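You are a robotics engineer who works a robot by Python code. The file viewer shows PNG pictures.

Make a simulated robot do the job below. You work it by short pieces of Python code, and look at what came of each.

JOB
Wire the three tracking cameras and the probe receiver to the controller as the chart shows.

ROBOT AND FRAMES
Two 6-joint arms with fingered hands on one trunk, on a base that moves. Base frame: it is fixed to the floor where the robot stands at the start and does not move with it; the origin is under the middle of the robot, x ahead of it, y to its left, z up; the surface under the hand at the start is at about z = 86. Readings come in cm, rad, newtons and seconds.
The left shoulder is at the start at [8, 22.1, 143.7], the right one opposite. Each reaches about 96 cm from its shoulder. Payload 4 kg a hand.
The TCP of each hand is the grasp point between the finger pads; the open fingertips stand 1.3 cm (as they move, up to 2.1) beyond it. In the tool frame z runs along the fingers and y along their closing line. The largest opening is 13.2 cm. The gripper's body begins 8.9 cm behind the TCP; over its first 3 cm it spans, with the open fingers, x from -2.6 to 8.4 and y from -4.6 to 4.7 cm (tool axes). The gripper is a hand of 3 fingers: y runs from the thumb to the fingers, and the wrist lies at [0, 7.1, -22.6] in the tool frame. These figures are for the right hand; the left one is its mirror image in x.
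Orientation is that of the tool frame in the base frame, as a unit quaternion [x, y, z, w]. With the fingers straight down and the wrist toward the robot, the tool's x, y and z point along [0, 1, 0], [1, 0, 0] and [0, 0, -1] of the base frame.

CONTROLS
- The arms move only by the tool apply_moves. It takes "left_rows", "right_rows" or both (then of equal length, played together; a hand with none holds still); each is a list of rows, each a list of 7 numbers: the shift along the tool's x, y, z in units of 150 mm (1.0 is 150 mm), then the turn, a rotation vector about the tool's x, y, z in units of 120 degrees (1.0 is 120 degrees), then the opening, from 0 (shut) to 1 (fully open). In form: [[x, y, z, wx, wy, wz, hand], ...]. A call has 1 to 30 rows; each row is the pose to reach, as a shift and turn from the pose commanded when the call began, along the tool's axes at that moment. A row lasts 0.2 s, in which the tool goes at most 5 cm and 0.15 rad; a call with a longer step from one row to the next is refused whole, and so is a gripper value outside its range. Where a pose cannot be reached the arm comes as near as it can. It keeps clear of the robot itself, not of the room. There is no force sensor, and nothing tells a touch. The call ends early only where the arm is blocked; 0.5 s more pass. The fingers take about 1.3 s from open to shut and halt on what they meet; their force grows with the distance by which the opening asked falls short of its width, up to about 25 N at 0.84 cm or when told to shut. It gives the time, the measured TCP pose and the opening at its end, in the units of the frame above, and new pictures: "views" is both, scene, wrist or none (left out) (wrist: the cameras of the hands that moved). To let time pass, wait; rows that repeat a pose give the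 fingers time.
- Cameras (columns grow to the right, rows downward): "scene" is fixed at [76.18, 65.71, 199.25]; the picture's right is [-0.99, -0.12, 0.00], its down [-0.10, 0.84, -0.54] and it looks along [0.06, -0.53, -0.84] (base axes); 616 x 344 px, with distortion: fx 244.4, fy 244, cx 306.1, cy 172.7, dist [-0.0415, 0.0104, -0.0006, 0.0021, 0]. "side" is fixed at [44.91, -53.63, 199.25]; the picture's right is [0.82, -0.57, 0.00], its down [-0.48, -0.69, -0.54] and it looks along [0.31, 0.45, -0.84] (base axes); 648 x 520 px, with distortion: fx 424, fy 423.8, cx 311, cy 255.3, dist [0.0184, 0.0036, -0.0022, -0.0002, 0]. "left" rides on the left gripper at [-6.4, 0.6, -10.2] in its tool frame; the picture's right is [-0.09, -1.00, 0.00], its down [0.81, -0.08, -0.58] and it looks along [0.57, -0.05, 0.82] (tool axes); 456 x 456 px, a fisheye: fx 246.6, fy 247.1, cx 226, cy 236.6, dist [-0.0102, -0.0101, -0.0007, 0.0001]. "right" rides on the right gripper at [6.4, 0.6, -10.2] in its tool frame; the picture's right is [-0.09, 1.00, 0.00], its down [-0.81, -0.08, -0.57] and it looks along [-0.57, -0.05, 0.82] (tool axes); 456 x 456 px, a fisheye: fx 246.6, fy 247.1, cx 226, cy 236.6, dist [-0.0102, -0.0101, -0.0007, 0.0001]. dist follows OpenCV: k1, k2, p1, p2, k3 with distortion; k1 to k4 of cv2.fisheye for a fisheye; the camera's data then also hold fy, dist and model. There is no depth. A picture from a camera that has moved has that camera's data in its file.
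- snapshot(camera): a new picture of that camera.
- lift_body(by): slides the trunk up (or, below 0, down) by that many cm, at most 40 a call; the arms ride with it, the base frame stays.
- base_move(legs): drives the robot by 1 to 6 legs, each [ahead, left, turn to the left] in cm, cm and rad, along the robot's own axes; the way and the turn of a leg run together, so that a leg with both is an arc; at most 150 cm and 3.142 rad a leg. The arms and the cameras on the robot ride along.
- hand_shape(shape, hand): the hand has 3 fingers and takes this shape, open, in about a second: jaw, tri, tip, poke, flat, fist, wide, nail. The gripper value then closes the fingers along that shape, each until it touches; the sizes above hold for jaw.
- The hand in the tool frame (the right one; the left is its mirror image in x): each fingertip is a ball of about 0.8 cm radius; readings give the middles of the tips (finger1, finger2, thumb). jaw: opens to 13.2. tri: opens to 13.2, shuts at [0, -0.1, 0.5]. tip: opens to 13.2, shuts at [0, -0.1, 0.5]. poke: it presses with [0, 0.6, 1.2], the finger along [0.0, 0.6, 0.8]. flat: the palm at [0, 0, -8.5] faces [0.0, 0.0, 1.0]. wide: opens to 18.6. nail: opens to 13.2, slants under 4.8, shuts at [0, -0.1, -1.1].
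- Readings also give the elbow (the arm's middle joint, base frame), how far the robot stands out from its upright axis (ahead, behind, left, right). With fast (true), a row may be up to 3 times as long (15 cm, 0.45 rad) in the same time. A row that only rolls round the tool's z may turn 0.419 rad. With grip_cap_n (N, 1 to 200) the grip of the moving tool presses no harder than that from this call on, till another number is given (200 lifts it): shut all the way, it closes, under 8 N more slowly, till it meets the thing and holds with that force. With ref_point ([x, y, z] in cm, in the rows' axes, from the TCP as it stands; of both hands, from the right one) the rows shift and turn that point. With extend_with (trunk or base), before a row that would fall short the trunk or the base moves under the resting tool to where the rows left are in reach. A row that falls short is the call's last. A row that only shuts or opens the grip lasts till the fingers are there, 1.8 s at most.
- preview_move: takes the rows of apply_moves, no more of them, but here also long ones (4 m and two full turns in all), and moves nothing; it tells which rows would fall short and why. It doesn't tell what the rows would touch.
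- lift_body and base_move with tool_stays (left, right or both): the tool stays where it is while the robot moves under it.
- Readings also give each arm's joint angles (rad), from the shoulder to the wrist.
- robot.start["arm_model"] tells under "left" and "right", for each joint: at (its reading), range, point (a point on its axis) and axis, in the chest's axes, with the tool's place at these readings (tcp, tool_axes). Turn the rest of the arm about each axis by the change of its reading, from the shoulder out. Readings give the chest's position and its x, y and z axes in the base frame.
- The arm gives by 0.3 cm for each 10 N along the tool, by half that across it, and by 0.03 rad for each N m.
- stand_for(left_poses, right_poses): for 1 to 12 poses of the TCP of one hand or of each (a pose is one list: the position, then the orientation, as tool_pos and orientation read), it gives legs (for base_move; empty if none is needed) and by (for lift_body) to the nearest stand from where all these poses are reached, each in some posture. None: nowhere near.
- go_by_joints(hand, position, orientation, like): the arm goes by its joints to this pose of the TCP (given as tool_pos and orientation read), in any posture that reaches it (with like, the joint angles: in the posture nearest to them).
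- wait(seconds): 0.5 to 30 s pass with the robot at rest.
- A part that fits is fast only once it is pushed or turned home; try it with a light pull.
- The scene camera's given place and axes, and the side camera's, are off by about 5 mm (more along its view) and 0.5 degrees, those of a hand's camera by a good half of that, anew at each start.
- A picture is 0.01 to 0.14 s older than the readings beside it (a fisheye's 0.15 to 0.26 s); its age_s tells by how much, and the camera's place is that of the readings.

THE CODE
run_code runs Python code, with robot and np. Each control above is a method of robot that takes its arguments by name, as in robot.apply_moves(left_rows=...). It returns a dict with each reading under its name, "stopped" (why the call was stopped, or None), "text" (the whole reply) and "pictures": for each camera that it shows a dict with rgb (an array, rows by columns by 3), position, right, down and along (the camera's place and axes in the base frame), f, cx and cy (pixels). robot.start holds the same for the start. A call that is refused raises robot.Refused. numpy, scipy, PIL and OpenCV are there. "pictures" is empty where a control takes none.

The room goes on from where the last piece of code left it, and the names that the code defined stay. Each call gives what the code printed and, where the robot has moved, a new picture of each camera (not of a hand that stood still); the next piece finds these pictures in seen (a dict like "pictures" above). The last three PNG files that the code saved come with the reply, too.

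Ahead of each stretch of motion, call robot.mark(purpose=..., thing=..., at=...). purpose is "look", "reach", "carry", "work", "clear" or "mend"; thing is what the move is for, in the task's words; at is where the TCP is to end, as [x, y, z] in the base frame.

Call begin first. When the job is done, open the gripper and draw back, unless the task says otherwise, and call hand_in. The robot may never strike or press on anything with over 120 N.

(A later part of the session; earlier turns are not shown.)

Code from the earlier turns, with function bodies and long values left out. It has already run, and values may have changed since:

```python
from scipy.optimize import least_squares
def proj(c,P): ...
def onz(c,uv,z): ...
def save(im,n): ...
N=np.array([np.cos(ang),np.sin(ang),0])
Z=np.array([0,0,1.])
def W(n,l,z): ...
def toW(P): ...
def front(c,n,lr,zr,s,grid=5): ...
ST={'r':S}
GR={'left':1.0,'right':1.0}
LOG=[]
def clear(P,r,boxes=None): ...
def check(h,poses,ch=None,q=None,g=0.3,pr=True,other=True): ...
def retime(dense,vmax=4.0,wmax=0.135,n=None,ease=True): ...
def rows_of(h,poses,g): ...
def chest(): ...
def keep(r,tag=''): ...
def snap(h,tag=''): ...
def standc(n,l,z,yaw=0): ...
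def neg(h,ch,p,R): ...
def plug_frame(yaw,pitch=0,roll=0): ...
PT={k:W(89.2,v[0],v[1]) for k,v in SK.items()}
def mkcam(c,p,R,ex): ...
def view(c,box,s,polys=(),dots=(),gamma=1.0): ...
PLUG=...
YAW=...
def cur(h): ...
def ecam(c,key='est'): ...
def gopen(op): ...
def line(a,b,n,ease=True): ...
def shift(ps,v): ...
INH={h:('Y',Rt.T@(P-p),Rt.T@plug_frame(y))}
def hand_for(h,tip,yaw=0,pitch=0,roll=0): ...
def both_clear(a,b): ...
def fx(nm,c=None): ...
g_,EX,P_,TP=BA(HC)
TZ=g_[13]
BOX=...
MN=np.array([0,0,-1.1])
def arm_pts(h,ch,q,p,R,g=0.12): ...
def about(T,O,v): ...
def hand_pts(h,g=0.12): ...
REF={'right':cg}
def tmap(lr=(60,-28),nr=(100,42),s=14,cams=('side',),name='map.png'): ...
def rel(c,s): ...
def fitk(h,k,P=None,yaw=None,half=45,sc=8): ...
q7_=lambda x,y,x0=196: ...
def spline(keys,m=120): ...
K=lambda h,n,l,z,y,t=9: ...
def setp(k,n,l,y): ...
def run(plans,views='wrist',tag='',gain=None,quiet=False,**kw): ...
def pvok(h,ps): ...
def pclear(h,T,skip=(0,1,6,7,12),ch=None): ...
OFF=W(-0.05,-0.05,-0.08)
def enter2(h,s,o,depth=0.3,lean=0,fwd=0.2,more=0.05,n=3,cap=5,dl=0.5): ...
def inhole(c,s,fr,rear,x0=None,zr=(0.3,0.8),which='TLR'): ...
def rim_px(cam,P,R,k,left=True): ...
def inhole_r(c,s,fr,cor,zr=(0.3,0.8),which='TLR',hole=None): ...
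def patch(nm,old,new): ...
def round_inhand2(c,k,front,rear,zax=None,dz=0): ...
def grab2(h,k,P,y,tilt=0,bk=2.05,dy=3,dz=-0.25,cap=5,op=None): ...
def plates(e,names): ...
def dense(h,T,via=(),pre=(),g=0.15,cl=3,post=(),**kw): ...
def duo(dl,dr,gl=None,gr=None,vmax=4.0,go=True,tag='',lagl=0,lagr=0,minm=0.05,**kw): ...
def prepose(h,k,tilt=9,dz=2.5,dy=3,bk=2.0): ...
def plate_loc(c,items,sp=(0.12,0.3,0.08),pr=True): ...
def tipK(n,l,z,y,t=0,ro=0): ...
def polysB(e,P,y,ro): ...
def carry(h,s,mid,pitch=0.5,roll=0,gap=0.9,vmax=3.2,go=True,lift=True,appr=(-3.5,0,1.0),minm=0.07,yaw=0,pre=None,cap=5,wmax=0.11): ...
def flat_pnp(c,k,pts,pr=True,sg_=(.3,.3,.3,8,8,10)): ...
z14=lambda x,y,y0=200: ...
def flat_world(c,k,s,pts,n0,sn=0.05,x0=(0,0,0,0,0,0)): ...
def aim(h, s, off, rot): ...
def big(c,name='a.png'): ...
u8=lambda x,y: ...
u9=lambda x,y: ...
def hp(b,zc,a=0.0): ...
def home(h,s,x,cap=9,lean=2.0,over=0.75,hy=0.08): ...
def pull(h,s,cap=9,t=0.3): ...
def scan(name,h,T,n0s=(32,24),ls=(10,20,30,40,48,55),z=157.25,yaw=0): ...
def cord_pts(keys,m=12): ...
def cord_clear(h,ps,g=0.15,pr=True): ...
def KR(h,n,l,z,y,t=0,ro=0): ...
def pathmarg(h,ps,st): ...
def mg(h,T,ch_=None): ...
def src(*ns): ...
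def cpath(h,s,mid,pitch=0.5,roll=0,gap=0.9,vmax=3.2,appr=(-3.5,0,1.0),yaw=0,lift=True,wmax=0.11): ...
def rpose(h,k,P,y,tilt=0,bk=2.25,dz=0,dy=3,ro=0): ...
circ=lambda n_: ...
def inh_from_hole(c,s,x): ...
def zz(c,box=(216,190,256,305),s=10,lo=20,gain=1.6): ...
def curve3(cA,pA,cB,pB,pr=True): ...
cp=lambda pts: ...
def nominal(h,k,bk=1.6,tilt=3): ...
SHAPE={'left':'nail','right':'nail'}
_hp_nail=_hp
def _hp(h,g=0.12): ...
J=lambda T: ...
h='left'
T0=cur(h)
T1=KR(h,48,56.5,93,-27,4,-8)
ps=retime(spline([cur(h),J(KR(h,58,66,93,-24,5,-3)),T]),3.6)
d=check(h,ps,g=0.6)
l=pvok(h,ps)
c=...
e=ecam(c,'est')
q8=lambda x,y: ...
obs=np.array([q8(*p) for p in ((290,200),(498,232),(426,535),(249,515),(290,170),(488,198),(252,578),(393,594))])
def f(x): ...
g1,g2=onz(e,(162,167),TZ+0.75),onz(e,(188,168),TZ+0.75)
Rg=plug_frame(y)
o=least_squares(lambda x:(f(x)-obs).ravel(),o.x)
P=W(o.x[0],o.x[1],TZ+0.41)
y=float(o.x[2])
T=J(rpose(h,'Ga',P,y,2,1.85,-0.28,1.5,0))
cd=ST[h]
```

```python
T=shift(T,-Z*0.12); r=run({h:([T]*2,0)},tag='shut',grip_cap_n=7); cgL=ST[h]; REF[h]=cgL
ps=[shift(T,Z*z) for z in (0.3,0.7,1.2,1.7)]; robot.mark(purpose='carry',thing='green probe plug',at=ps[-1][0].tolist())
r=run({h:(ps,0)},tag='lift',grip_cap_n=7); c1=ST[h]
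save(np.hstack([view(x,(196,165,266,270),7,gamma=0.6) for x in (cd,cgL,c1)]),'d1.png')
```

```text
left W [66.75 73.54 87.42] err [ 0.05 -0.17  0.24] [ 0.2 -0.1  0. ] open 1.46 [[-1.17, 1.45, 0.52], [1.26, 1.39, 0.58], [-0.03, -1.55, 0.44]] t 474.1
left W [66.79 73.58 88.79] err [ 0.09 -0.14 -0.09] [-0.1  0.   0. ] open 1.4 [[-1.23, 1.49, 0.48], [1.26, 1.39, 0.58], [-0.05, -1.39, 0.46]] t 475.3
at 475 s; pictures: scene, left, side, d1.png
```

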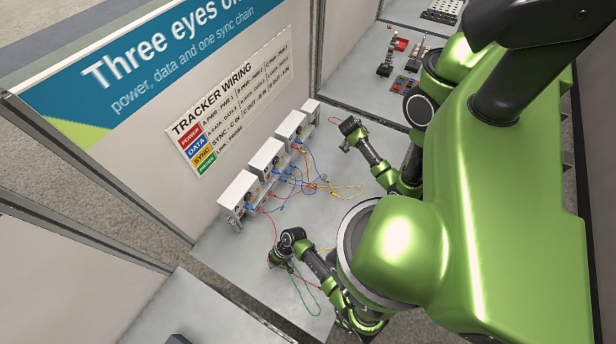

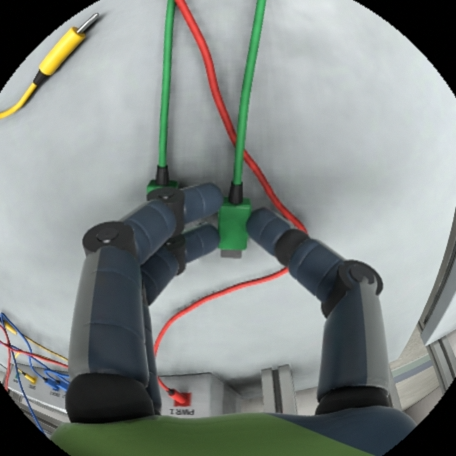

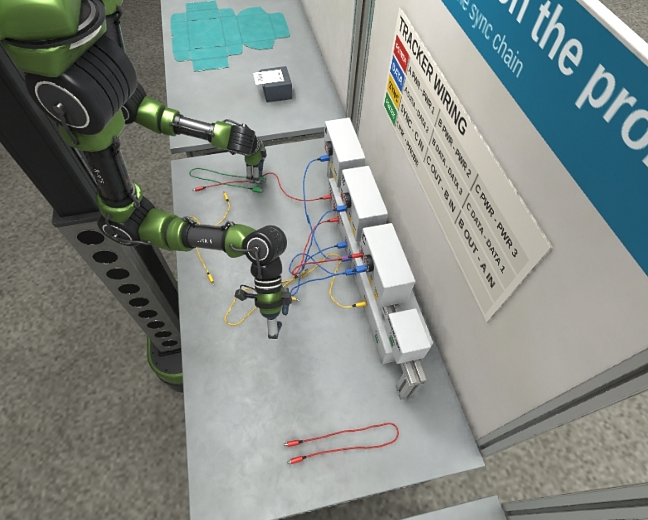

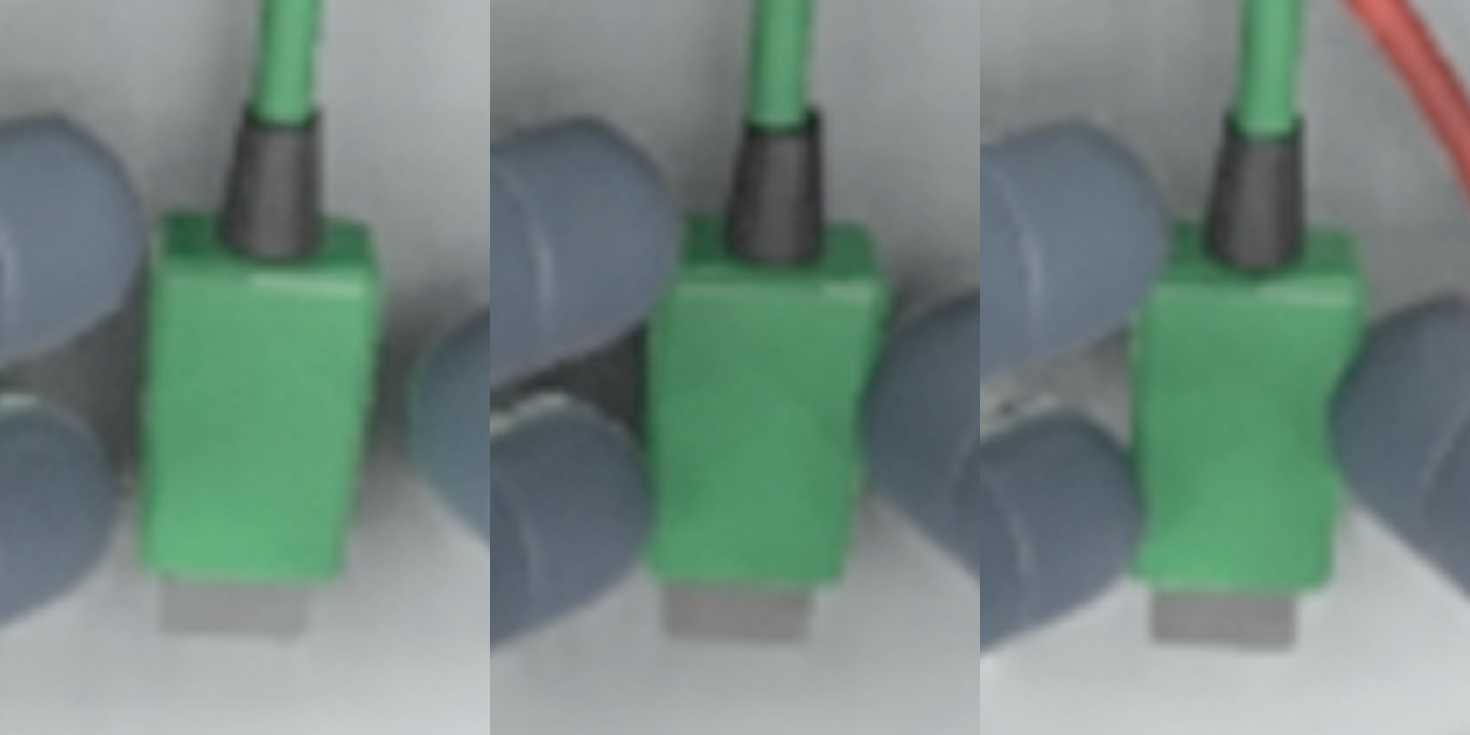

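```python
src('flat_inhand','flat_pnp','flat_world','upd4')
qj=lambda x,y:np.array([196+(x%490)/7,165+y/7])
def flat_table(c,k,obs,pr=True):
    d=PLUG[k]; a=d['Lb']/2; w=d['w']/2; t=d['t']/2; pg,Rg=c['meas']; e=mkcam(c,pg,Rg,EX[c['name']])
    F=np.array([[-a,-w,t],[-a,w,t],[a,w,t],[a,-w,t],[a+d['pin'],-d['pw']/2,d['pt']/2],[a+d['pin'],d['pw']/2,d['pt']/2]])
    P0=onz(e,np.mean(obs[:4],0),TZ+2*t); y0=np.degrees(np.arctan2(*toW(onz(e,obs[2],TZ)-onz(e,obs[1],TZ))[1::-1]))
    f=lambda x:(W(x[0],x[1],TZ+t+x[3]),plug_frame(x[2]))
    o=least_squares(lambda x:np.r_[(proj(e,F@f(x)[1].T+f(x)[0])-obs).ravel()/0.4,x[3]/0.15],[*toW(P0)[:2],y0,0]); P,R=f(o.x)
    if pr: print('res',(o.fun*0.4).round(1),'dz %.2f'%o.x[3],'mid',(Rg.T@(P-pg)).round(2),'dir',(Rg.T@R[:,0]).round(3))
    return k,Rg.T@(P-pg),Rg.T@R
INH['left']=flat_table(cgL,'G',np.array([qj(*p) for p in ((655,277),(888,290),(843,585),(646,580),(662,638),(805,644))]))
tmap((92,56),(80,38),30,cams=('side',),name='map2.png')
```

```text
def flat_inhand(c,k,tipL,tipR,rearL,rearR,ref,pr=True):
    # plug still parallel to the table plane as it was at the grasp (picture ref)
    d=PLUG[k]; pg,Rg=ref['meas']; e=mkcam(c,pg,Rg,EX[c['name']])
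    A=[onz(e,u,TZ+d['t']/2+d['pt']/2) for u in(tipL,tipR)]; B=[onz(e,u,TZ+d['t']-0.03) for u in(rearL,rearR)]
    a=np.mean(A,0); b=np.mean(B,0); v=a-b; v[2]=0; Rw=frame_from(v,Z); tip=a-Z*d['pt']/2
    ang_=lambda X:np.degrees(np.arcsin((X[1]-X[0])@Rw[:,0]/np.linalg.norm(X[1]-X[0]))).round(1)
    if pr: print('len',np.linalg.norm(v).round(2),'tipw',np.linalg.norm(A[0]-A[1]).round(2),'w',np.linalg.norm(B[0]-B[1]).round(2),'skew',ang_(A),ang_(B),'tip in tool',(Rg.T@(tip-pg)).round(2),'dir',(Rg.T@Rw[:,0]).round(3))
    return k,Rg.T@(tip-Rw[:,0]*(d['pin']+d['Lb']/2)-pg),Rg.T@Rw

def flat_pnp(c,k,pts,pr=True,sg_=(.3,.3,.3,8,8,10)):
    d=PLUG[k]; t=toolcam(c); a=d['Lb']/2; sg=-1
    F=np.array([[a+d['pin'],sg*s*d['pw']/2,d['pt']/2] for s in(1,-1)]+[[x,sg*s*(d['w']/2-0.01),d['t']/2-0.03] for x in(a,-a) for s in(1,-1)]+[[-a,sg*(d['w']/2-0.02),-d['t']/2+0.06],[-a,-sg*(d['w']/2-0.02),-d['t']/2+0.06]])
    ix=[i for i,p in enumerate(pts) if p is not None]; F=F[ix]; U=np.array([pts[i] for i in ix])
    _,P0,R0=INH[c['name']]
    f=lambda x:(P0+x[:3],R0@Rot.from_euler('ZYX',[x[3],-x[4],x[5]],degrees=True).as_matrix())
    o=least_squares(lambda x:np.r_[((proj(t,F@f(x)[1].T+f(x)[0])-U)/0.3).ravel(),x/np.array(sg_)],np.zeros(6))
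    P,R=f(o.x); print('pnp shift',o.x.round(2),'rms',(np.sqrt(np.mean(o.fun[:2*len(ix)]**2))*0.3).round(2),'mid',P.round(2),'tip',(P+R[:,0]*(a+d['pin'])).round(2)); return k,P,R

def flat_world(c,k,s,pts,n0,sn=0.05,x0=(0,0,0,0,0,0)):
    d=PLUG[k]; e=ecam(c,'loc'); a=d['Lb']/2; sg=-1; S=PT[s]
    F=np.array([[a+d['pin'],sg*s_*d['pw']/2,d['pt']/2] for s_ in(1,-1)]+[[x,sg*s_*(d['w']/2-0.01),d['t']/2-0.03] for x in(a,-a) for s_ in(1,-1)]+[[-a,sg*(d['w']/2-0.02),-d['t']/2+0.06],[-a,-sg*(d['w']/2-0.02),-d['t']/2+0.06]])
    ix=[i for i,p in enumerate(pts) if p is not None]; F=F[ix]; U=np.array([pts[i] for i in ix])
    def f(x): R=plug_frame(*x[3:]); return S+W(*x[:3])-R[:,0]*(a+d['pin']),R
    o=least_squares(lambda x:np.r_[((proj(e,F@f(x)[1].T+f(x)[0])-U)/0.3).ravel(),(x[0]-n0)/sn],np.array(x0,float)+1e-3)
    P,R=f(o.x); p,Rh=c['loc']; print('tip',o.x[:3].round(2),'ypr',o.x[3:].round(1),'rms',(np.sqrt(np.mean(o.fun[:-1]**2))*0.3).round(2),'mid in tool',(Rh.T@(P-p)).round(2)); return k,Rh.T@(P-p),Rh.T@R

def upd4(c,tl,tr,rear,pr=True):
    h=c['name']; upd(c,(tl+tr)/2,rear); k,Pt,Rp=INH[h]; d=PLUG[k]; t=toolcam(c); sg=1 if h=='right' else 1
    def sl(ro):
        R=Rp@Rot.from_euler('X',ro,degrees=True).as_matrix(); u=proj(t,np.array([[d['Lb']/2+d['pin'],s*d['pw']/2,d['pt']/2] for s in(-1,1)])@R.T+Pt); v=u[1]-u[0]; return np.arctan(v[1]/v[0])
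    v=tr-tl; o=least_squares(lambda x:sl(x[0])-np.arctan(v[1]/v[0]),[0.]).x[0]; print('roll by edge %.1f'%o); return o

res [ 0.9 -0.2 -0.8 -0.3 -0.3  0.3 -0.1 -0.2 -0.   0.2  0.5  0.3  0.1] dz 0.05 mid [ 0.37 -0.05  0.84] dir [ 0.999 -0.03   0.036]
at 475 s; pictures: map2.png
```

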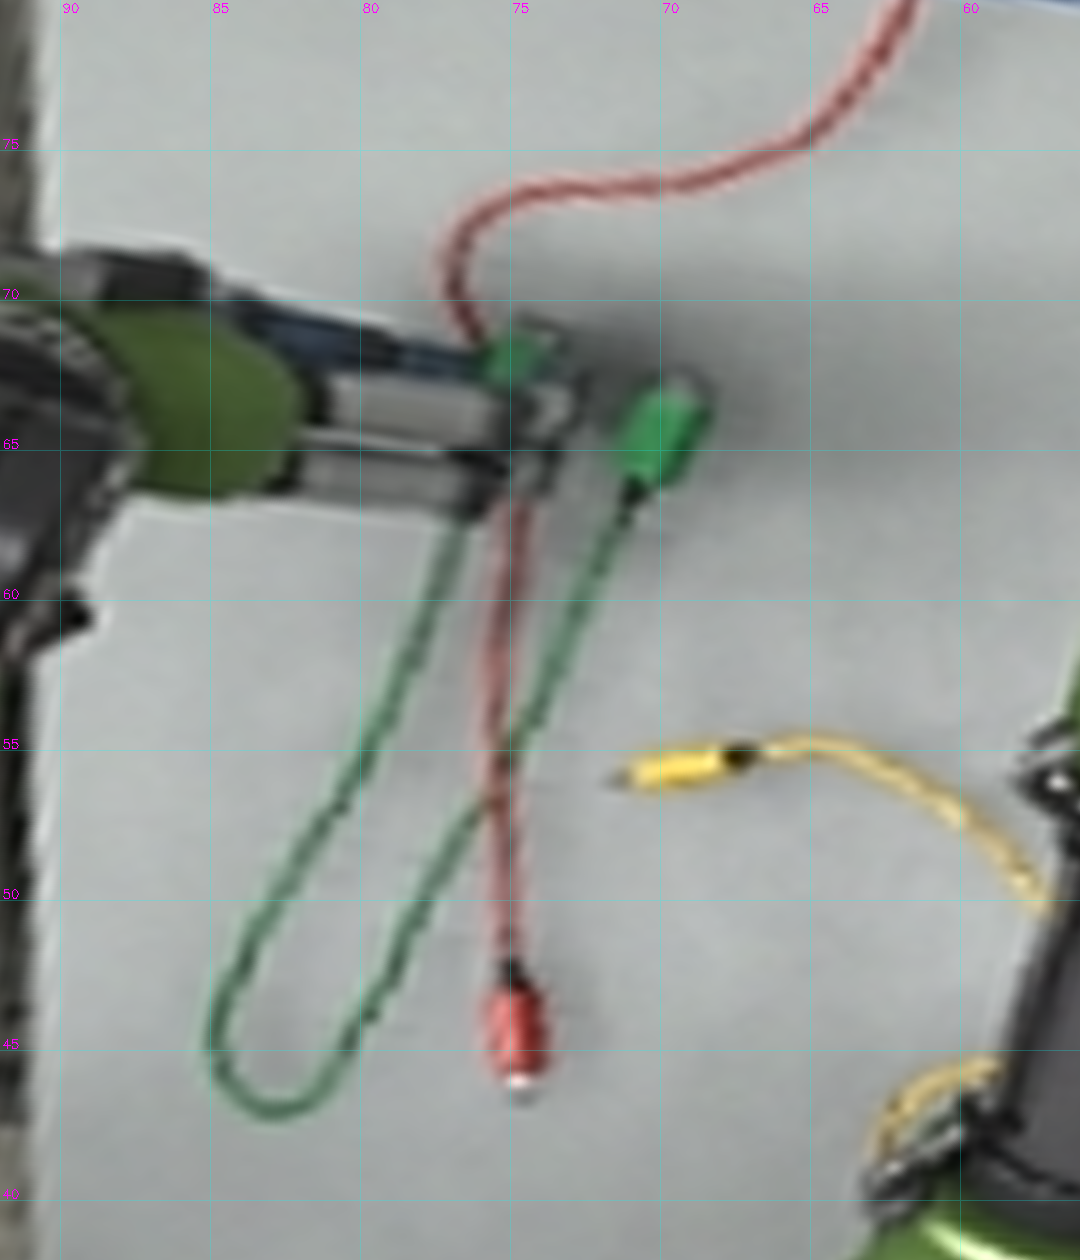

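```python
setp('Gb',65.5,69.85,-25); setp('R1a',45.5,74.8,180); ch=chest()
TR=rpose('right','Gb',PT['Gb']-OFF,-25,6,1.9,2.0,1.5,0); TRd=rpose('right','Gb',PT['Gb']-OFF,-25,4,1.9,-0.3,1.5,0)
print(mg('right',TR),mg('right',TRd),neg('right',ch,*TR).round(2)); B,rb=arm_pts('right',ch,neg('right',ch,*TR),*TR,0.15)
for n_,l_,z_,y_,t_ in ((60,92,95,-20,15),(60,95,95,-20,15),(56,92,95,-45,15),(60,92,95,-45,15),(60,90,95,-60,15),(58,95,97,-35,20)):
    T_=J(K('left',n_,l_,z_,y_,t_)); q=neg('left',ch,*T_); A,ra=arm_pts('left',ch,q,*T_,0.1)
    print((n_,l_,z_,y_),round(mg('left',T_),2),(np.linalg.norm(A[:,None]-B,axis=2)-ra[:,None]-rb).min().round(1),robot.preview_move(left_rows=rows_of('left',[T_],0))['text'][:22])
```

```text
0.10231466451272819 0.05636522817593387 [-1.05  0.49  0.73 -0.15 -1.9  -0.06]
(60, 92, 95, -20) 0.49 4.6 left hand would fall s
(60, 95, 95, -20) 0.34 6.4 left hand would fall s
(56, 92, 95, -45) 0.33 6.3 left hand would fall s
(60, 92, 95, -45) 0.08 7.6 left hand would fall s
(60, 90, 95, -60) 0.38 6.3 left hand would fall s
(58, 95, 97, -35) 0.11 6.4 left hand would fall s
at 475 s; pictures: scene, side
```

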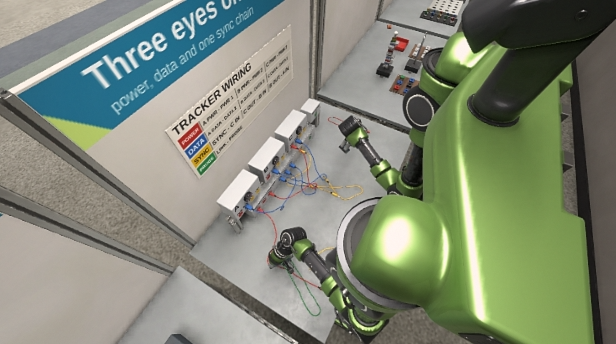

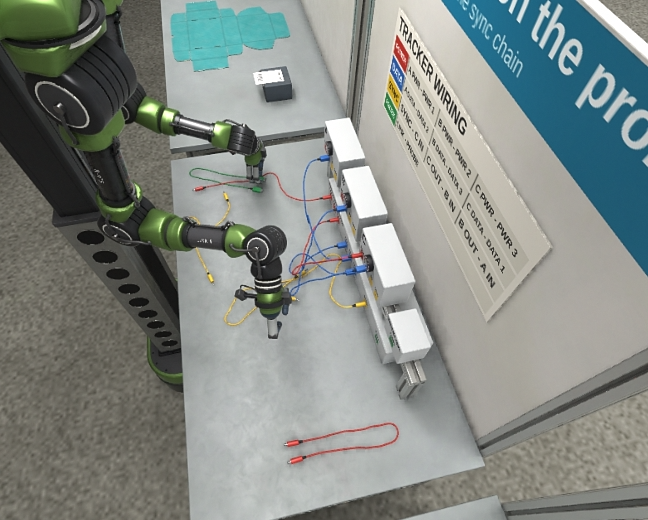

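```python
for n_,l_,z_,y_,t_,ro in ((60,92,95,-20,15,0),(62,92,95,0,10,0),(62,92,95,-10,5,-8),(62,90,93,-10,5,-12),(64,90,93,-15,5,-15),(60,90,93,5,5,-12),(64,92,93,-20,5,-5)):
    T_=J(KR('left',n_,l_,z_,y_,t_,ro)); q=neg('left',ch,*T_); A,ra=arm_pts('left',ch,q,*T_,0.1)
    print((n_,l_,z_,y_,t_,ro),round(mg('left',T_),2),(np.linalg.norm(A[:,None]-B,axis=2)-ra[:,None]-rb).min().round(1),robot.preview_move(left_rows=rows_of('left',line(cur('left'),T_,6),0))['text'][:110].split('\n')[0])
```

```text
(60, 92, 95, -20, 15, 0) 0.49 4.6 left hand would fall short: row 4, 5, 6 (row 4: the arm would meet the robot's body; short by 2.4 cm and 0.035
(62, 92, 95, 0, 10, 0) 0.53 -0.2 left hand would fall short: row 5, 6 (row 5: the arm would meet the robot's body; short by 1.1 cm and 0.017 ra
(62, 92, 95, -10, 5, -8) 0.55 2.4 every row is in reach
(62, 90, 93, -10, 5, -12) 0.6 0.9 every row is in reach
(64, 90, 93, -15, 5, -15) 0.65 1.9 every row is in reach
(60, 90, 93, 5, 5, -12) 0.58 0.9 left hand would fall short: row 5, 6 (row 5: the arm would meet the robot's body; short by 2.5 cm and 0.07 rad
(64, 92, 93, -20, 5, -5) 0.63 0.2 every row is in reach
at 475 s; pictures: scene, side
```

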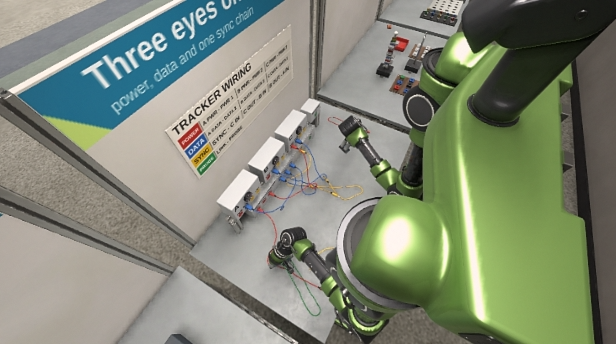

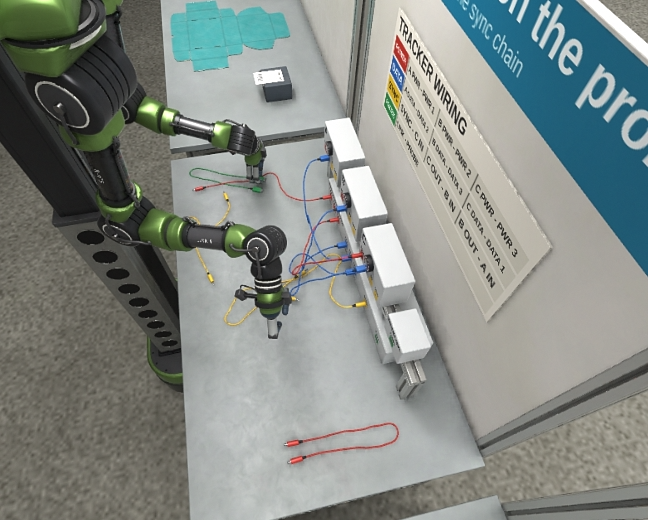

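```python
TL=J(KR('left',63.5,94,94,-8,7,-12))
dl=spline([cur('left'),J(KR('left',66,78,91.5,-20,4,-3)),J(KR('left',64.5,87,93.3,-12,6,-8)),TL])
dr=spline([cur('right'),K('right',63,30,101,-15,8),KR('right',62,50,95,-15,9,5),KR('right',63.5,63,91,-20,8,3),TR])
a,b=duo(dl,dr,go=False); a=retime(dl,3.0); a=a+[a[-1]]*(len(b)-len(a)); bc=both_clear(a,b); cord_clear('right',b)
A_=check('left',a,g=0.1,other=False); B_=check('right',b,g=0.18,other=False)
t=robot.preview_move(left_rows=rows_of('left',a,0),right_rows=rows_of('right',b,0.17))['text']; print(bc,t[:200])
if t.startswith('every row') and bc>1.5 and B_['marg']>0.05:
    robot.mark(purpose='reach',thing='green probe plug (other end)',at=TR[0].tolist())
    r=run({'left':(a,0),'right':(b,gopen(2.2))},tag='preGb',grip_cap_n=8); P,y=fitk('right','Gb')
    save(np.hstack([view(x,(196,165,266,270),7,gamma=0.6) for x in (c1,ST['left'])]),'d2.png')
```

```text
left {'n': 18, 'marg': np.float64(0.6), 'at': 11, 'jstep': np.float64(0.07), 'clear': (1.6, 8, 12), 'cat': 0, 'other': None, 'qend': [0.65, -0.34, 1.94, -0.29, -1.19, -2.26]}
right {'n': 18, 'marg': np.float64(-0.08), 'at': 11, 'jstep': np.float64(0.23), 'clear': (2.1, 8, 0), 'cat': 17, 'other': None, 'qend': [-1.05, 0.49, 0.73, -0.15, -1.9, -0.06]}
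between 4.7
NOT RUN
[[67.0, 74.0, 89.0], [66.0, 76.0, 91.0], [66.0, 78.0, 92.0], [66.0, 81.0, 93.0], [65.0, 83.0, 93.0], [65.0, 86.0, 94.0], [64.0, 89.0, 94.0], [64.0, 91.0, 94.0], [64.0, 94.0, 94.0]]
[[64.0, 13.0, 102.0], [64.0, 19.0, 101.0], [63.0, 27.0, 100.0], [63.0, 34.0, 99.0], [62.0, 41.0, 97.0], [62.0, 49.0, 94.0], [63.0, 56.0, 92.0], [64.0, 63.0, 90.0], [65.0, 69.0, 88.0]]
{'B1': (13.4, 6, 6), 'B2': (6.6, 5, 6), 'B3': (12.8, 15, 26), 'R2': (12.0, 5, 6)} of 18
left {'n': 18, 'marg': np.float64(0.6), 'at': 5, 'jstep': np.float64(0.15), 'clear': (1.9, 8, 12), 'cat': 0, 'other': None, 'qend': [0.65, -0.34, 1.94, -0.29, -1.19, -2.26]}
right {'n': 18, 'marg': np.float64(-0.08), 'at': 11, 'jstep': np.float64(0.23), 'clear': (2.1, 8, 0), 'cat': 17, 'other': None, 'qend': [-1.05, 0.49, 0.73, -0.15, -1.9, -0.06]}
4.7 right hand would fall short: row 10, 11, 12, 13, 14, 15, 16, 17, 18 (row 10: joint 5 at its end (1 is at the shoulder); short by 3.9 cm and 0.017 rad; no clear posture reaches the last pose from here;
at 475 s; pictures: scene, side
```

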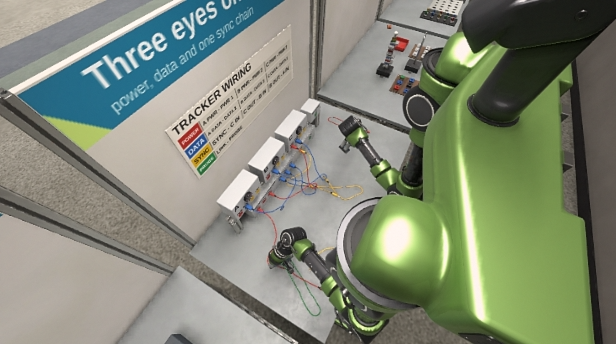

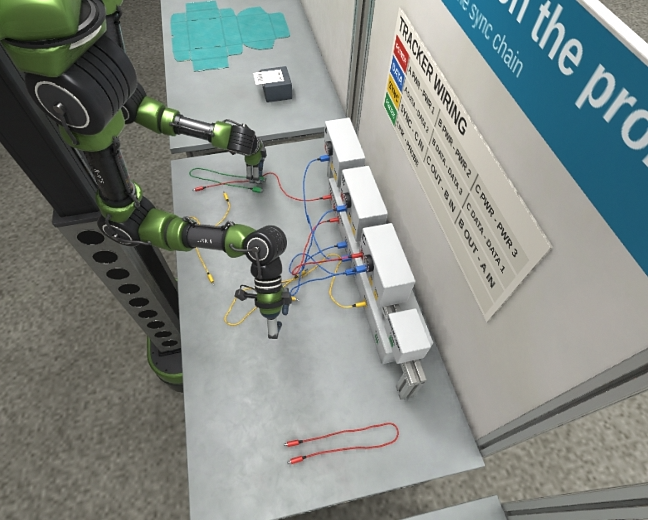

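```python
dr=spline([cur('right'),KR('right',62.5,30,99,-12,12,8),KR('right',62,49,93,-12,12,15),KR('right',63.3,62,90.3,-19,9,10),TR])
b=retime(dr,4); a=retime(dl,3.0); a=a+[a[-1]]*(len(b)-len(a)); bc=both_clear(a,b); cord_clear('right',b)
B_=check('right',b,g=0.18,other=False)
t=robot.preview_move(left_rows=rows_of('left',a,0),right_rows=rows_of('right',b,0.17))['text']; print(bc,t[:200])
if t.startswith('every row') and bc>1.5 and B_['marg']>0.05:
    robot.mark(purpose='reach',thing='green probe plug (other end)',at=TR[0].tolist())
    r=run({'left':(a,0),'right':(b,gopen(2.2))},tag='preGb',grip_cap_n=8); P,y=fitk('right','Gb')
    save(np.hstack([view(x,(196,165,266,270),7,gamma=0.6) for x in (c1,ST['left'])]),'d2.png')
```

```text
{'B1': (12.4, 6, 6), 'B2': (5.0, 6, 12), 'B3': (12.8, 15, 26), 'R2': (11.5, 6, 6)} of 18
right {'n': 18, 'marg': np.float64(0.04), 'at': 15, 'jstep': np.float64(0.25), 'clear': (2.1, 8, 0), 'cat': 17, 'other': None, 'qend': [-1.05, 0.49, 0.73, -0.15, -1.9, -0.06]}
4.7 every row is in reach
left fingertips at the last pose, as now bent (base frame): [[92.7, 62.0, 94.1], [94.9, 60.9, 94.3], [95.2, 63.9, 93.7]]
right fingertips at the last pose, as now bent (base fram
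at 475 s; pictures: scene, side
```

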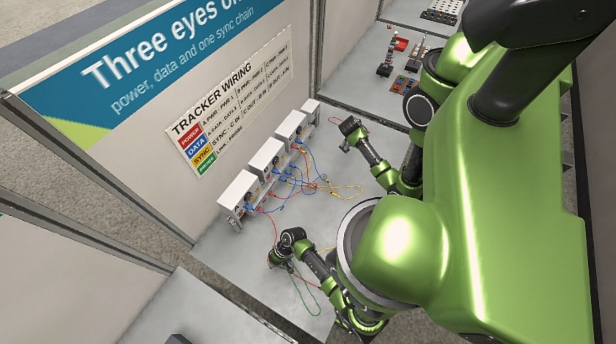

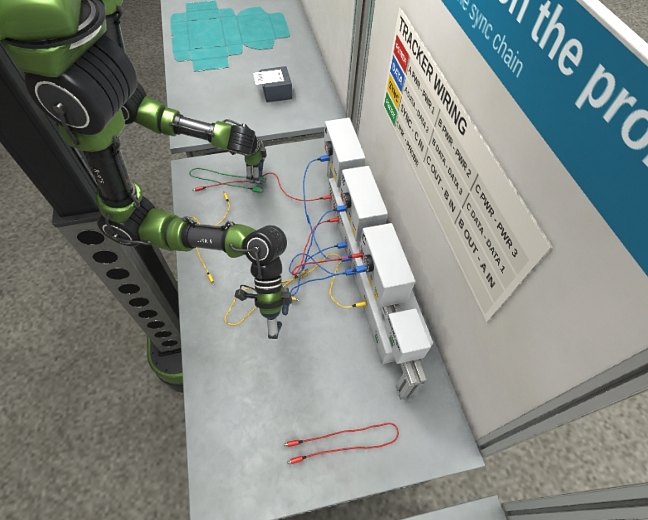

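```python
TR=rpose('right','Gb',PT['Gb']-OFF,-25,6,1.9,2.0,1.5,2.5)
dr=spline([cur('right'),KR('right',62.5,30,99,-12,12,8),KR('right',62,49,93,-12,12,16),KR('right',63.3,62,90.2,-19,9,14),TR])
b=retime(dr,4); a=retime(dl,3.0); a=a+[a[-1]]*(len(b)-len(a)); bc=both_clear(a,b)
B_=check('right',b,g=0.18,other=False)
t=robot.preview_move(left_rows=rows_of('left',a,0),right_rows=rows_of('right',b,0.17))['text']; print(bc,t[:30])
if t.startswith('every row') and bc>1.5 and B_['marg']>0.04:
    robot.mark(purpose='reach',thing='green probe plug (other end)',at=TR[0].tolist())
    r=run({'left':(a,0),'right':(b,gopen(2.2))},tag='preGb',grip_cap_n=8); P,y=fitk('right','Gb')
    save(np.hstack([view(x,(196,165,266,270),7,gamma=0.6) for x in (c1,ST['left'])]),'d2.png')
```

```text
right {'n': 18, 'marg': np.float64(0.08), 'at': 15, 'jstep': np.float64(0.24), 'clear': (2.1, 8, 0), 'cat': 17, 'other': None, 'qend': [-1.05, 0.44, 0.82, -0.15, -1.9, -0.07]}
5.3 every row is in reach
left fin
left W [63.45 94.05 94.46] err [ 0.   -0.06 -0.03] [ 0.1 -0.2 -0.1] open 1.35 [[-1.2, 1.38, 0.37], [1.26, 1.39, 0.58], [0.02, -1.53, 0.41]] t 479.5
right W [65.15 70.3  88.17] err [-0.01  0.16  0.1 ] [-0.1 -0.3  0.1] open 2.29  t 479.5
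plug moved by [-0.39 -0.09] yaw -27.9 rms 0.206 1209
crop origin 176 164 scale 8
at 480 s; pictures: scene, right, left, side, d1.png, d2.png
```

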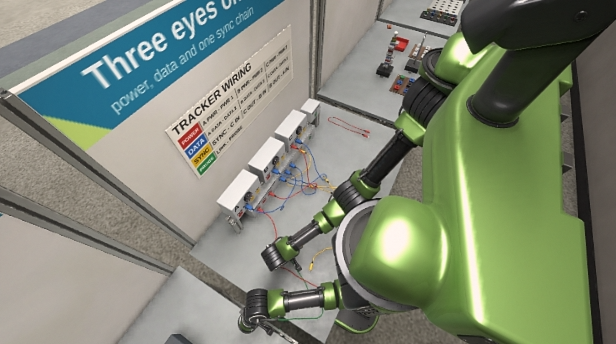

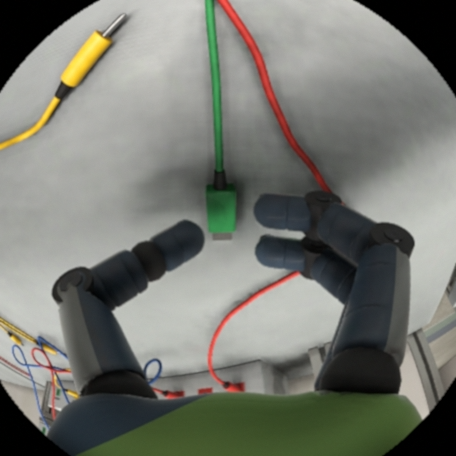

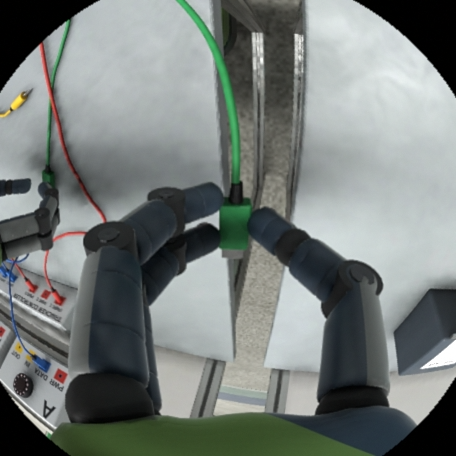

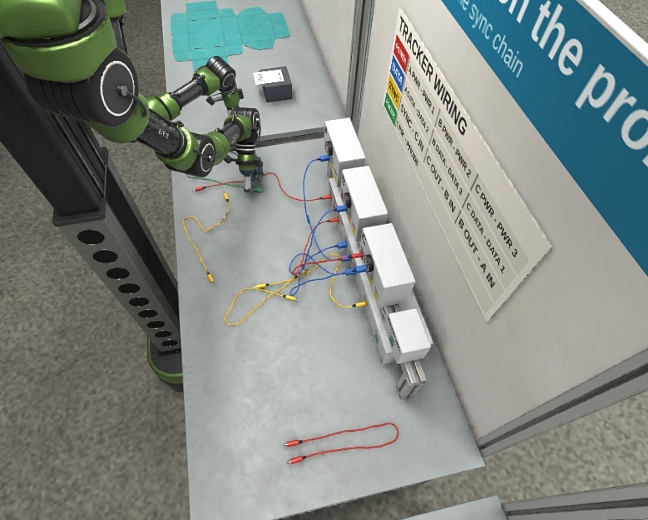

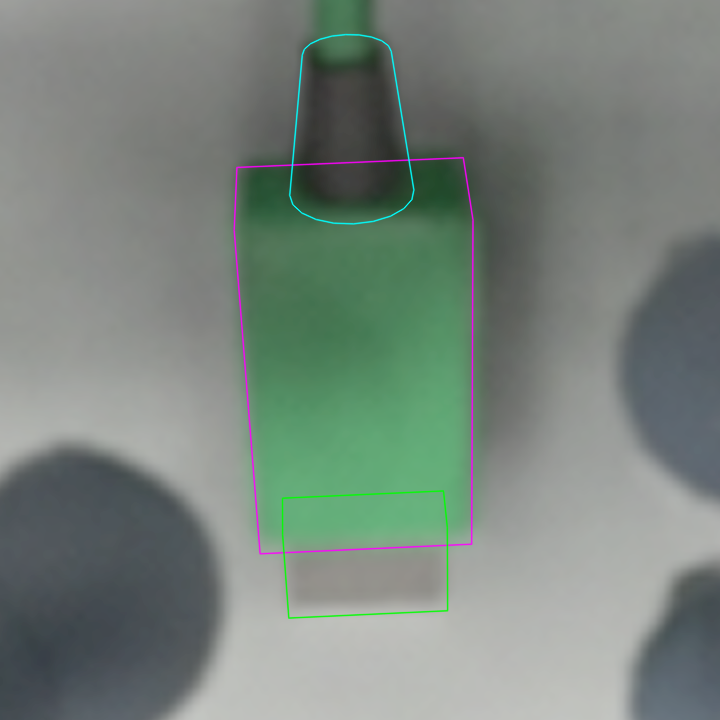

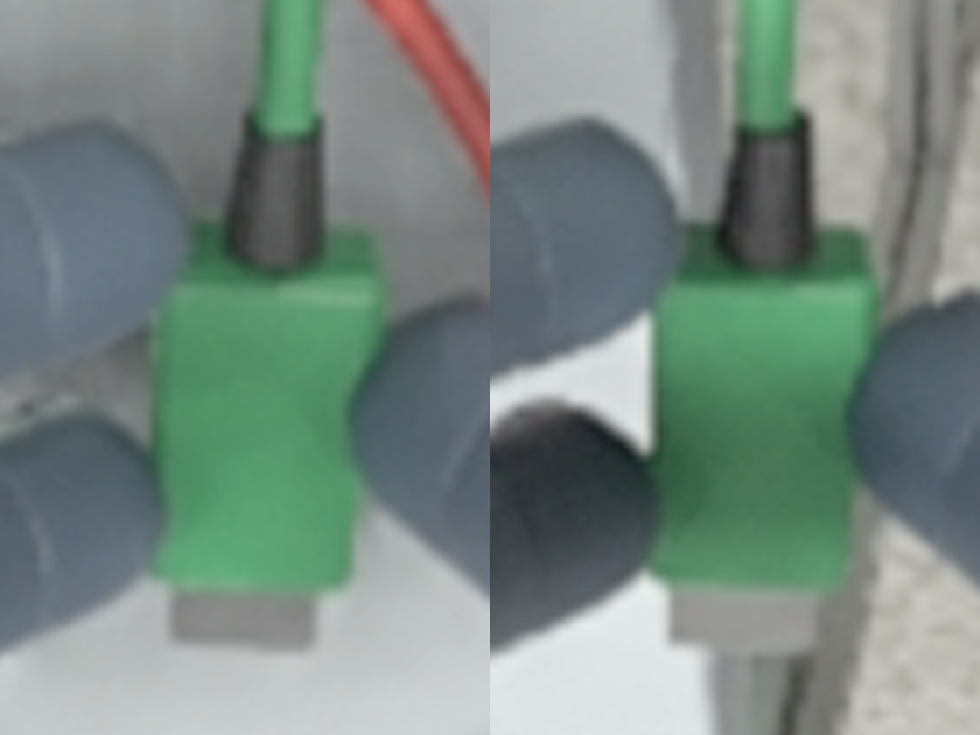

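```python
PLUG['G']['pin']=0.72
c9=standc(32,9,157.25,0); print(PT['PROBE'].round(1),toW(PT['PROBE']),toW(PT['LINK']))
for tilt in (3,7,10,13):
    out=[]
    for ro in (-4,-2,0,2):
        Pp=W(60,40,TZ+0.41); T_=rpose('right','Gb',Pp,0,tilt,1.85,-0.25,0,ro); INH['right']=('G',T_[1].T@(Pp-T_[0]),T_[1].T@plug_frame(0))
        out.append((ro,pclear('right',hand_for('right',PT['PROBE']),ch=c9)[:3],pclear('right',hand_for('right',PT['PROBE']+0.72*N),ch=c9)[:3]))
    print(tilt,out)
cc=[x for x in LOG if x.get('tag')=='draw' and x['name']=='right'][-1]
e1=fx('side',snap('side')); save(front(e1,89.24,(16,-10),(112,86),30,grid=2),'a.png')
```

```text
[ 84.9 -28.1  89.9] [89.21368704  6.22084259 89.86165701] [ 89.20775536   0.16946728 102.87084589]
3 [(-4, (-1.9, 1, 35), (-2.4, 1, 35)), (-2, (-1.6, 1, 35), (-2.2, 1, 35)), (0, (-1.5, 1, 35), (-1.9, 1, 35)), (2, (-1.3, 1, 35), (-1.8, 1, 35))]
7 [(-4, (-0.5, 1, 35), (-1.1, 1, 35)), (-2, (-0.3, 1, 35), (-1.0, 1, 35)), (0, (-0.3, 2, 24), (-0.8, 1, 35)), (2, (-0.4, 2, 24), (-0.9, 2, 25))]
10 [(-4, (0.6, 1, 35), (-0.1, 1, 35)), (-2, (0.4, 2, 24), (-0.0, 2, 24)), (0, (0.2, 2, 24), (-0.4, 2, 24)), (2, (0.2, 2, 24), (-0.6, 2, 24))]
13 [(-4, (0.9, 0, 8), (0.2, 0, 8)), (-2, (0.9, 0, 8), (0.2, 0, 8)), (0, (0.8, 2, 24), (0.1, 2, 24)), (2, (0.7, 2, 24), (0.0, 2, 24))]
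at 480 s; pictures: a.png
```

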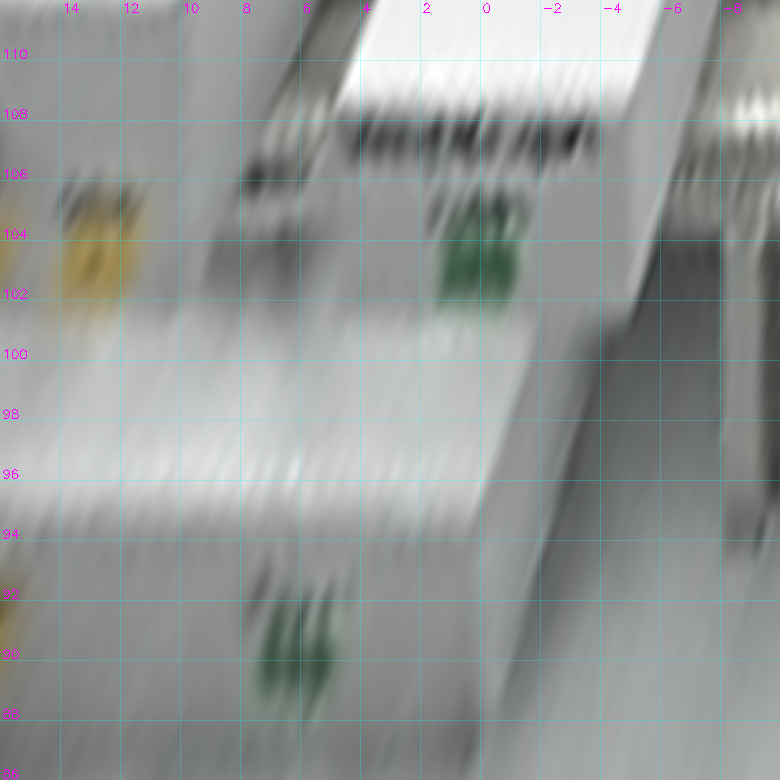

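```python
h='right'; T=rpose(h,'Gb',P,y,7.5,1.88,-0.4,1.5,1.2); print(toW(T[0]).round(2),mg(h,T))
robot.mark(purpose='reach',thing='green probe plug (other end)',at=T[0].tolist())
r=run({h:(line(cur(h),T,3),None)},tag='down'); cd=ST[h]
r=run({h:([T]*2,0)},tag='shut',grip_cap_n=7); cgR=ST[h]; REF[h]=cgR
Qm=T[0]+T[1]@MN; ps=[shift(about(T,Qm,plug_frame(y)[:,0]*ro),Z*z) for z,ro in ((0.35,0),(0.8,0.3),(1.3,1),(1.8,2))]; robot.mark(purpose='carry',thing='green probe plug',at=ps[-1][0].tolist())
r=run({h:(ps,0)},tag='lift',grip_cap_n=7); c1R=ST[h]
save(np.hstack([view(x,(196,200,266,305),7,gamma=0.6) for x in (cd,cgR,c1R)]),'d1.png')
```

```text
[64.81 70.03 85.71] 0.1337688754533392
right W [64.94 70.   85.87] err [ 0.12 -0.03  0.16] [0.1 0.  0. ] open 2.28  t 480.7
right W [64.89 70.06 85.83] err [0.08 0.03 0.13] [-0.   0.1  0. ] open 1.28 [[1.24, 1.39, -1.11], [-1.22, 1.39, -1.17], [-0.03, -1.44, -1.32]] t 481.8
right W [64.84 70.01 87.51] err [ 0.01 -0.05 -0.  ] [ 0.1 -0.2 -0.1] open 1.29 [[1.24, 1.39, -1.11], [-1.22, 1.39, -1.17], [-0.03, -1.44, -1.32]] t 484.0
at 484 s; pictures: scene, right, side, d1.png
```

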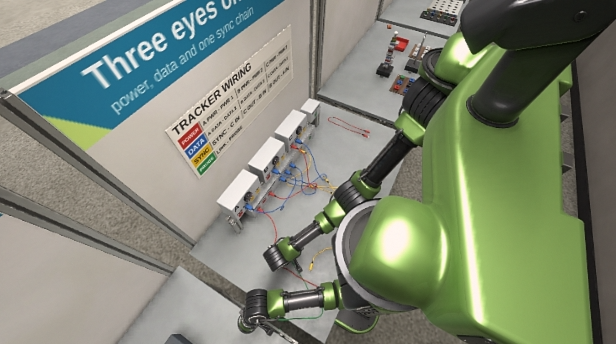

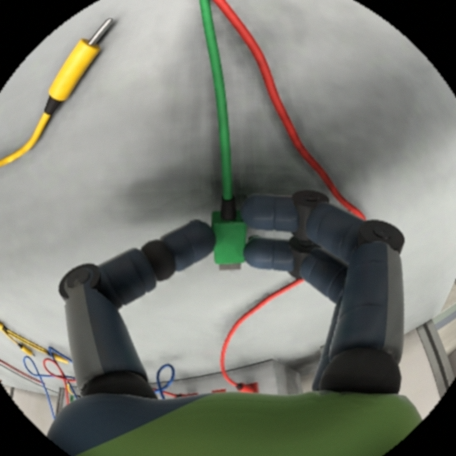

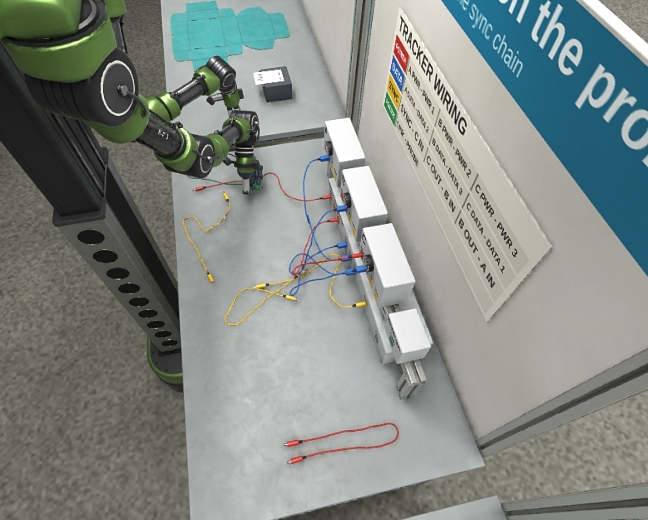

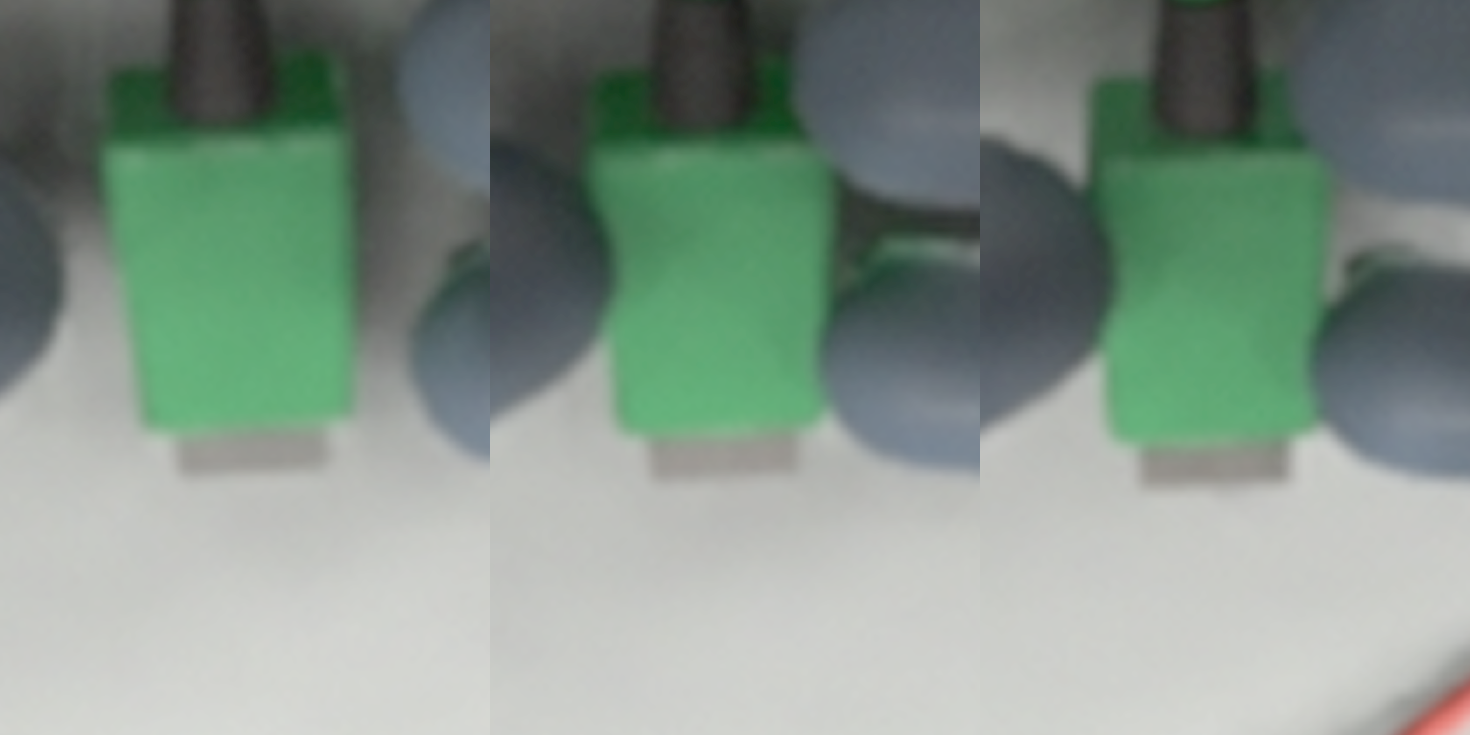

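```python
INH['right']=flat_table(cgR,'G',np.array([q7_(*p) for p in ((592,150),(836,146),(826,430),(615,438),(650,481),(800,474))]))
for hh,l_s in (('right',(50,56)),('left',(78,84))):
    for n_ in (50,56,62):
        for z_ in (98,110):
            for l_ in l_s:
                row=[]
                for y_,t_,ro in ((0,25,0),(0,40,0),(-20,35,10),(-20,35,25)) if hh=='right' else ((0,25,0),(0,40,0),(15,35,-10),(15,35,-25)):
                    T_=KR(hh,n_,l_,z_,y_,t_,ro); T_=J(T_) if hh=='left' else T_; m_=mg(hh,T_); row.append(round(float(m_),2))
                print(hh[0],n_,l_,z_,row,end=' | ')
            print()
```

```text
res [ 0.1  0.3 -0.1 -0.4 -0.   0.   0.5  0.1 -0.6 -0.   0.1  0.1 -0. ] dz -0.01 mid [-0.42 -0.06 -0.66] dir [-0.99  -0.068  0.127]
r 50 50 98 [-0.26, -0.3, -0.26, -0.03] | r 50 56 98 [-0.29, -0.31, -0.29, -0.07] | 
r 50 50 110 [-0.57, -0.58, -0.6, -0.37] | r 50 56 110 [-0.59, -0.58, -0.62, -0.4] | 
r 56 50 98 [-0.15, -0.16, -0.18, 0.07] | r 56 56 98 [-0.2, -0.19, -0.22, 0.01] | 
r 56 50 110 [-0.42, -0.4, -0.48, -0.25] | r 56 56 110 [-0.47, -0.43, -0.52, -0.31] | 
r 62 50 98 [-0.03, -0.0, -0.08, 0.17] | r 62 56 98 [-0.09, -0.06, -0.14, 0.09] | 
r 62 50 110 [-0.28, -0.22, -0.36, -0.14] | r 62 56 110 [-0.35, -0.28, -0.42, -0.21] | 
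l 50 78 98 [-0.04, -0.42, -0.06, -1.09] | l 50 84 98 [0.07, -1.23, -1.14, -0.27] | 
l 50 78 110 [-0.31, -0.53, -0.35, -1.1] | l 50 84 110 [-0.04, -1.23, -1.13, -0.26] | 
l 56 78 98 [0.34, 0.07, 0.27, 0.19] | l 56 84 98 [0.27, 0.18, 0.23, 0.28] | 
l 56 78 110 [-0.0, -0.13, 0.02, -0.02] | l 56 84 110 [-0.02, 0.03, -0.0, 0.0] | 
l 62 78 98 [0.41, 0.39, 0.42, 0.35] | l 62 84 98 [0.39, 0.33, 0.39, 0.39] | 
l 62 78 110 [0.05, 0.1, 0.06, 0.02] | l 62 84 110 [0.04, 0.08, 0.04, 0.04] |
at 484 s; pictures: none, as the robot has not moved
```

```python
INHG=INH['left']; SHAPE['left']='nail'; INH['left']=nominal('left','R',1.65,3); ch=chest()
CY=lambda T,h_:min(((lambda Pw,r:(np.hypot(np.maximum(0,88.1-Pw[:,0]),np.maximum(0,np.hypot(Pw[:,1]-lc,Pw[:,2]-108.65)-2.1))-r).min())(toW(hand_pts(h_,0.03)[0]@T[1].T+T[0]),hand_pts(h_,0.03)[1])) for lc in (19.4,40.4,61.4))
for ro in (0,-10,-16,-22,-28):
    out=[]
    for dn,pit in ((0,1),(0.55,3),(0.85,6)):
        T_=hand_for('left',PT['APWR']+dn*N,0,pit,ro); q=neg('left',ch,*T_); Pp,rr=arm_pts('left',ch,q,*T_,0.03); m=np.ones(len(rr),bool); m[[0,1,6,7,12]]=False
        out.append((round(float(CY(T_,'left')),1),clear(Pp[m],rr[m],BOX[:4])[0],round(mg('left',T_),2)))
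    print(ro,toW(T_[1][:,2]).round(2),out)
T1=rpose('left','R1a',PT['R1a'],180,2,1.65,0,0,0); print('pick',mg('left',T1),neg('left',ch,*T1).round(2))
print(robot.preview_move(left_rows=rows_of('left',retime(spline([cur('left'),KR('left',56,80,92,10,5,-8),KR('left',50,76,90,70,2,-10),KR('left',47,75,89.5,130,2,0),shift(T1,Z*2)]),5,0.15)[:30],0.1))['text'][:200])
for n_,l_,y_ in ((64,85,5),(66,84,0),(62,84,15)):
    T_=rpose('left','Ga',W(n_,l_,0),y_,3,1.85,0,0,0); print(n_,l_,mg('left',T_),robot.preview_move(left_rows=rows_of('left',[T_],0))['text'][:22])
SHAPE['left']='jaw'; INH['left']=INHG
```

```text
0 [ 0.16  0.   -0.99] [(-0.6, 0.3, np.float64(0.13)), (-0.8, -0.0, np.float64(0.16)), (-0.7, -0.2, np.float64(0.19))]
-10 [ 0.15 -0.17 -0.97] [(-0.5, 0.3, np.float64(0.17)), (-0.6, 0.0, np.float64(0.2)), (-0.6, -0.1, np.float64(0.24))]
-16 [ 0.15 -0.28 -0.95] [(-0.2, 0.3, np.float64(0.2)), (-0.3, 0.0, np.float64(0.23)), (-0.3, -0.1, np.float64(0.27))]
-22 [ 0.15 -0.37 -0.92] [(0.3, 0.3, np.float64(0.22)), (0.2, 0.0, np.float64(0.26)), (0.2, -0.1, np.float64(0.31))]
-28 [ 0.14 -0.47 -0.87] [(0.8, 0.3, np.float64(0.25)), (0.8, 0.0, np.float64(0.28)), (0.8, -0.1, np.float64(0.34))]
pick 0.3654957589657126 [ 0.69 -0.71  1.85  0.5  -1.64  0.8 ]
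left hand would fall short: row 3, 4, 5, 6, 7, 8, 9, 10, 11, 12, 13, 14, 15, 16, 17, 18, 19, 20, 21, 22, 23, 24, 25, 26 (row 3: the arm would meet the robot's body; short by 5.0 cm and 0.052 rad; no c
64 85 0.6405121927026123 left hand would fall s
66 84 0.6640897322219166 left hand would fall s
62 84 0.5060386130914747 left hand would fall s
at 484 s; pictures: scene, side
```

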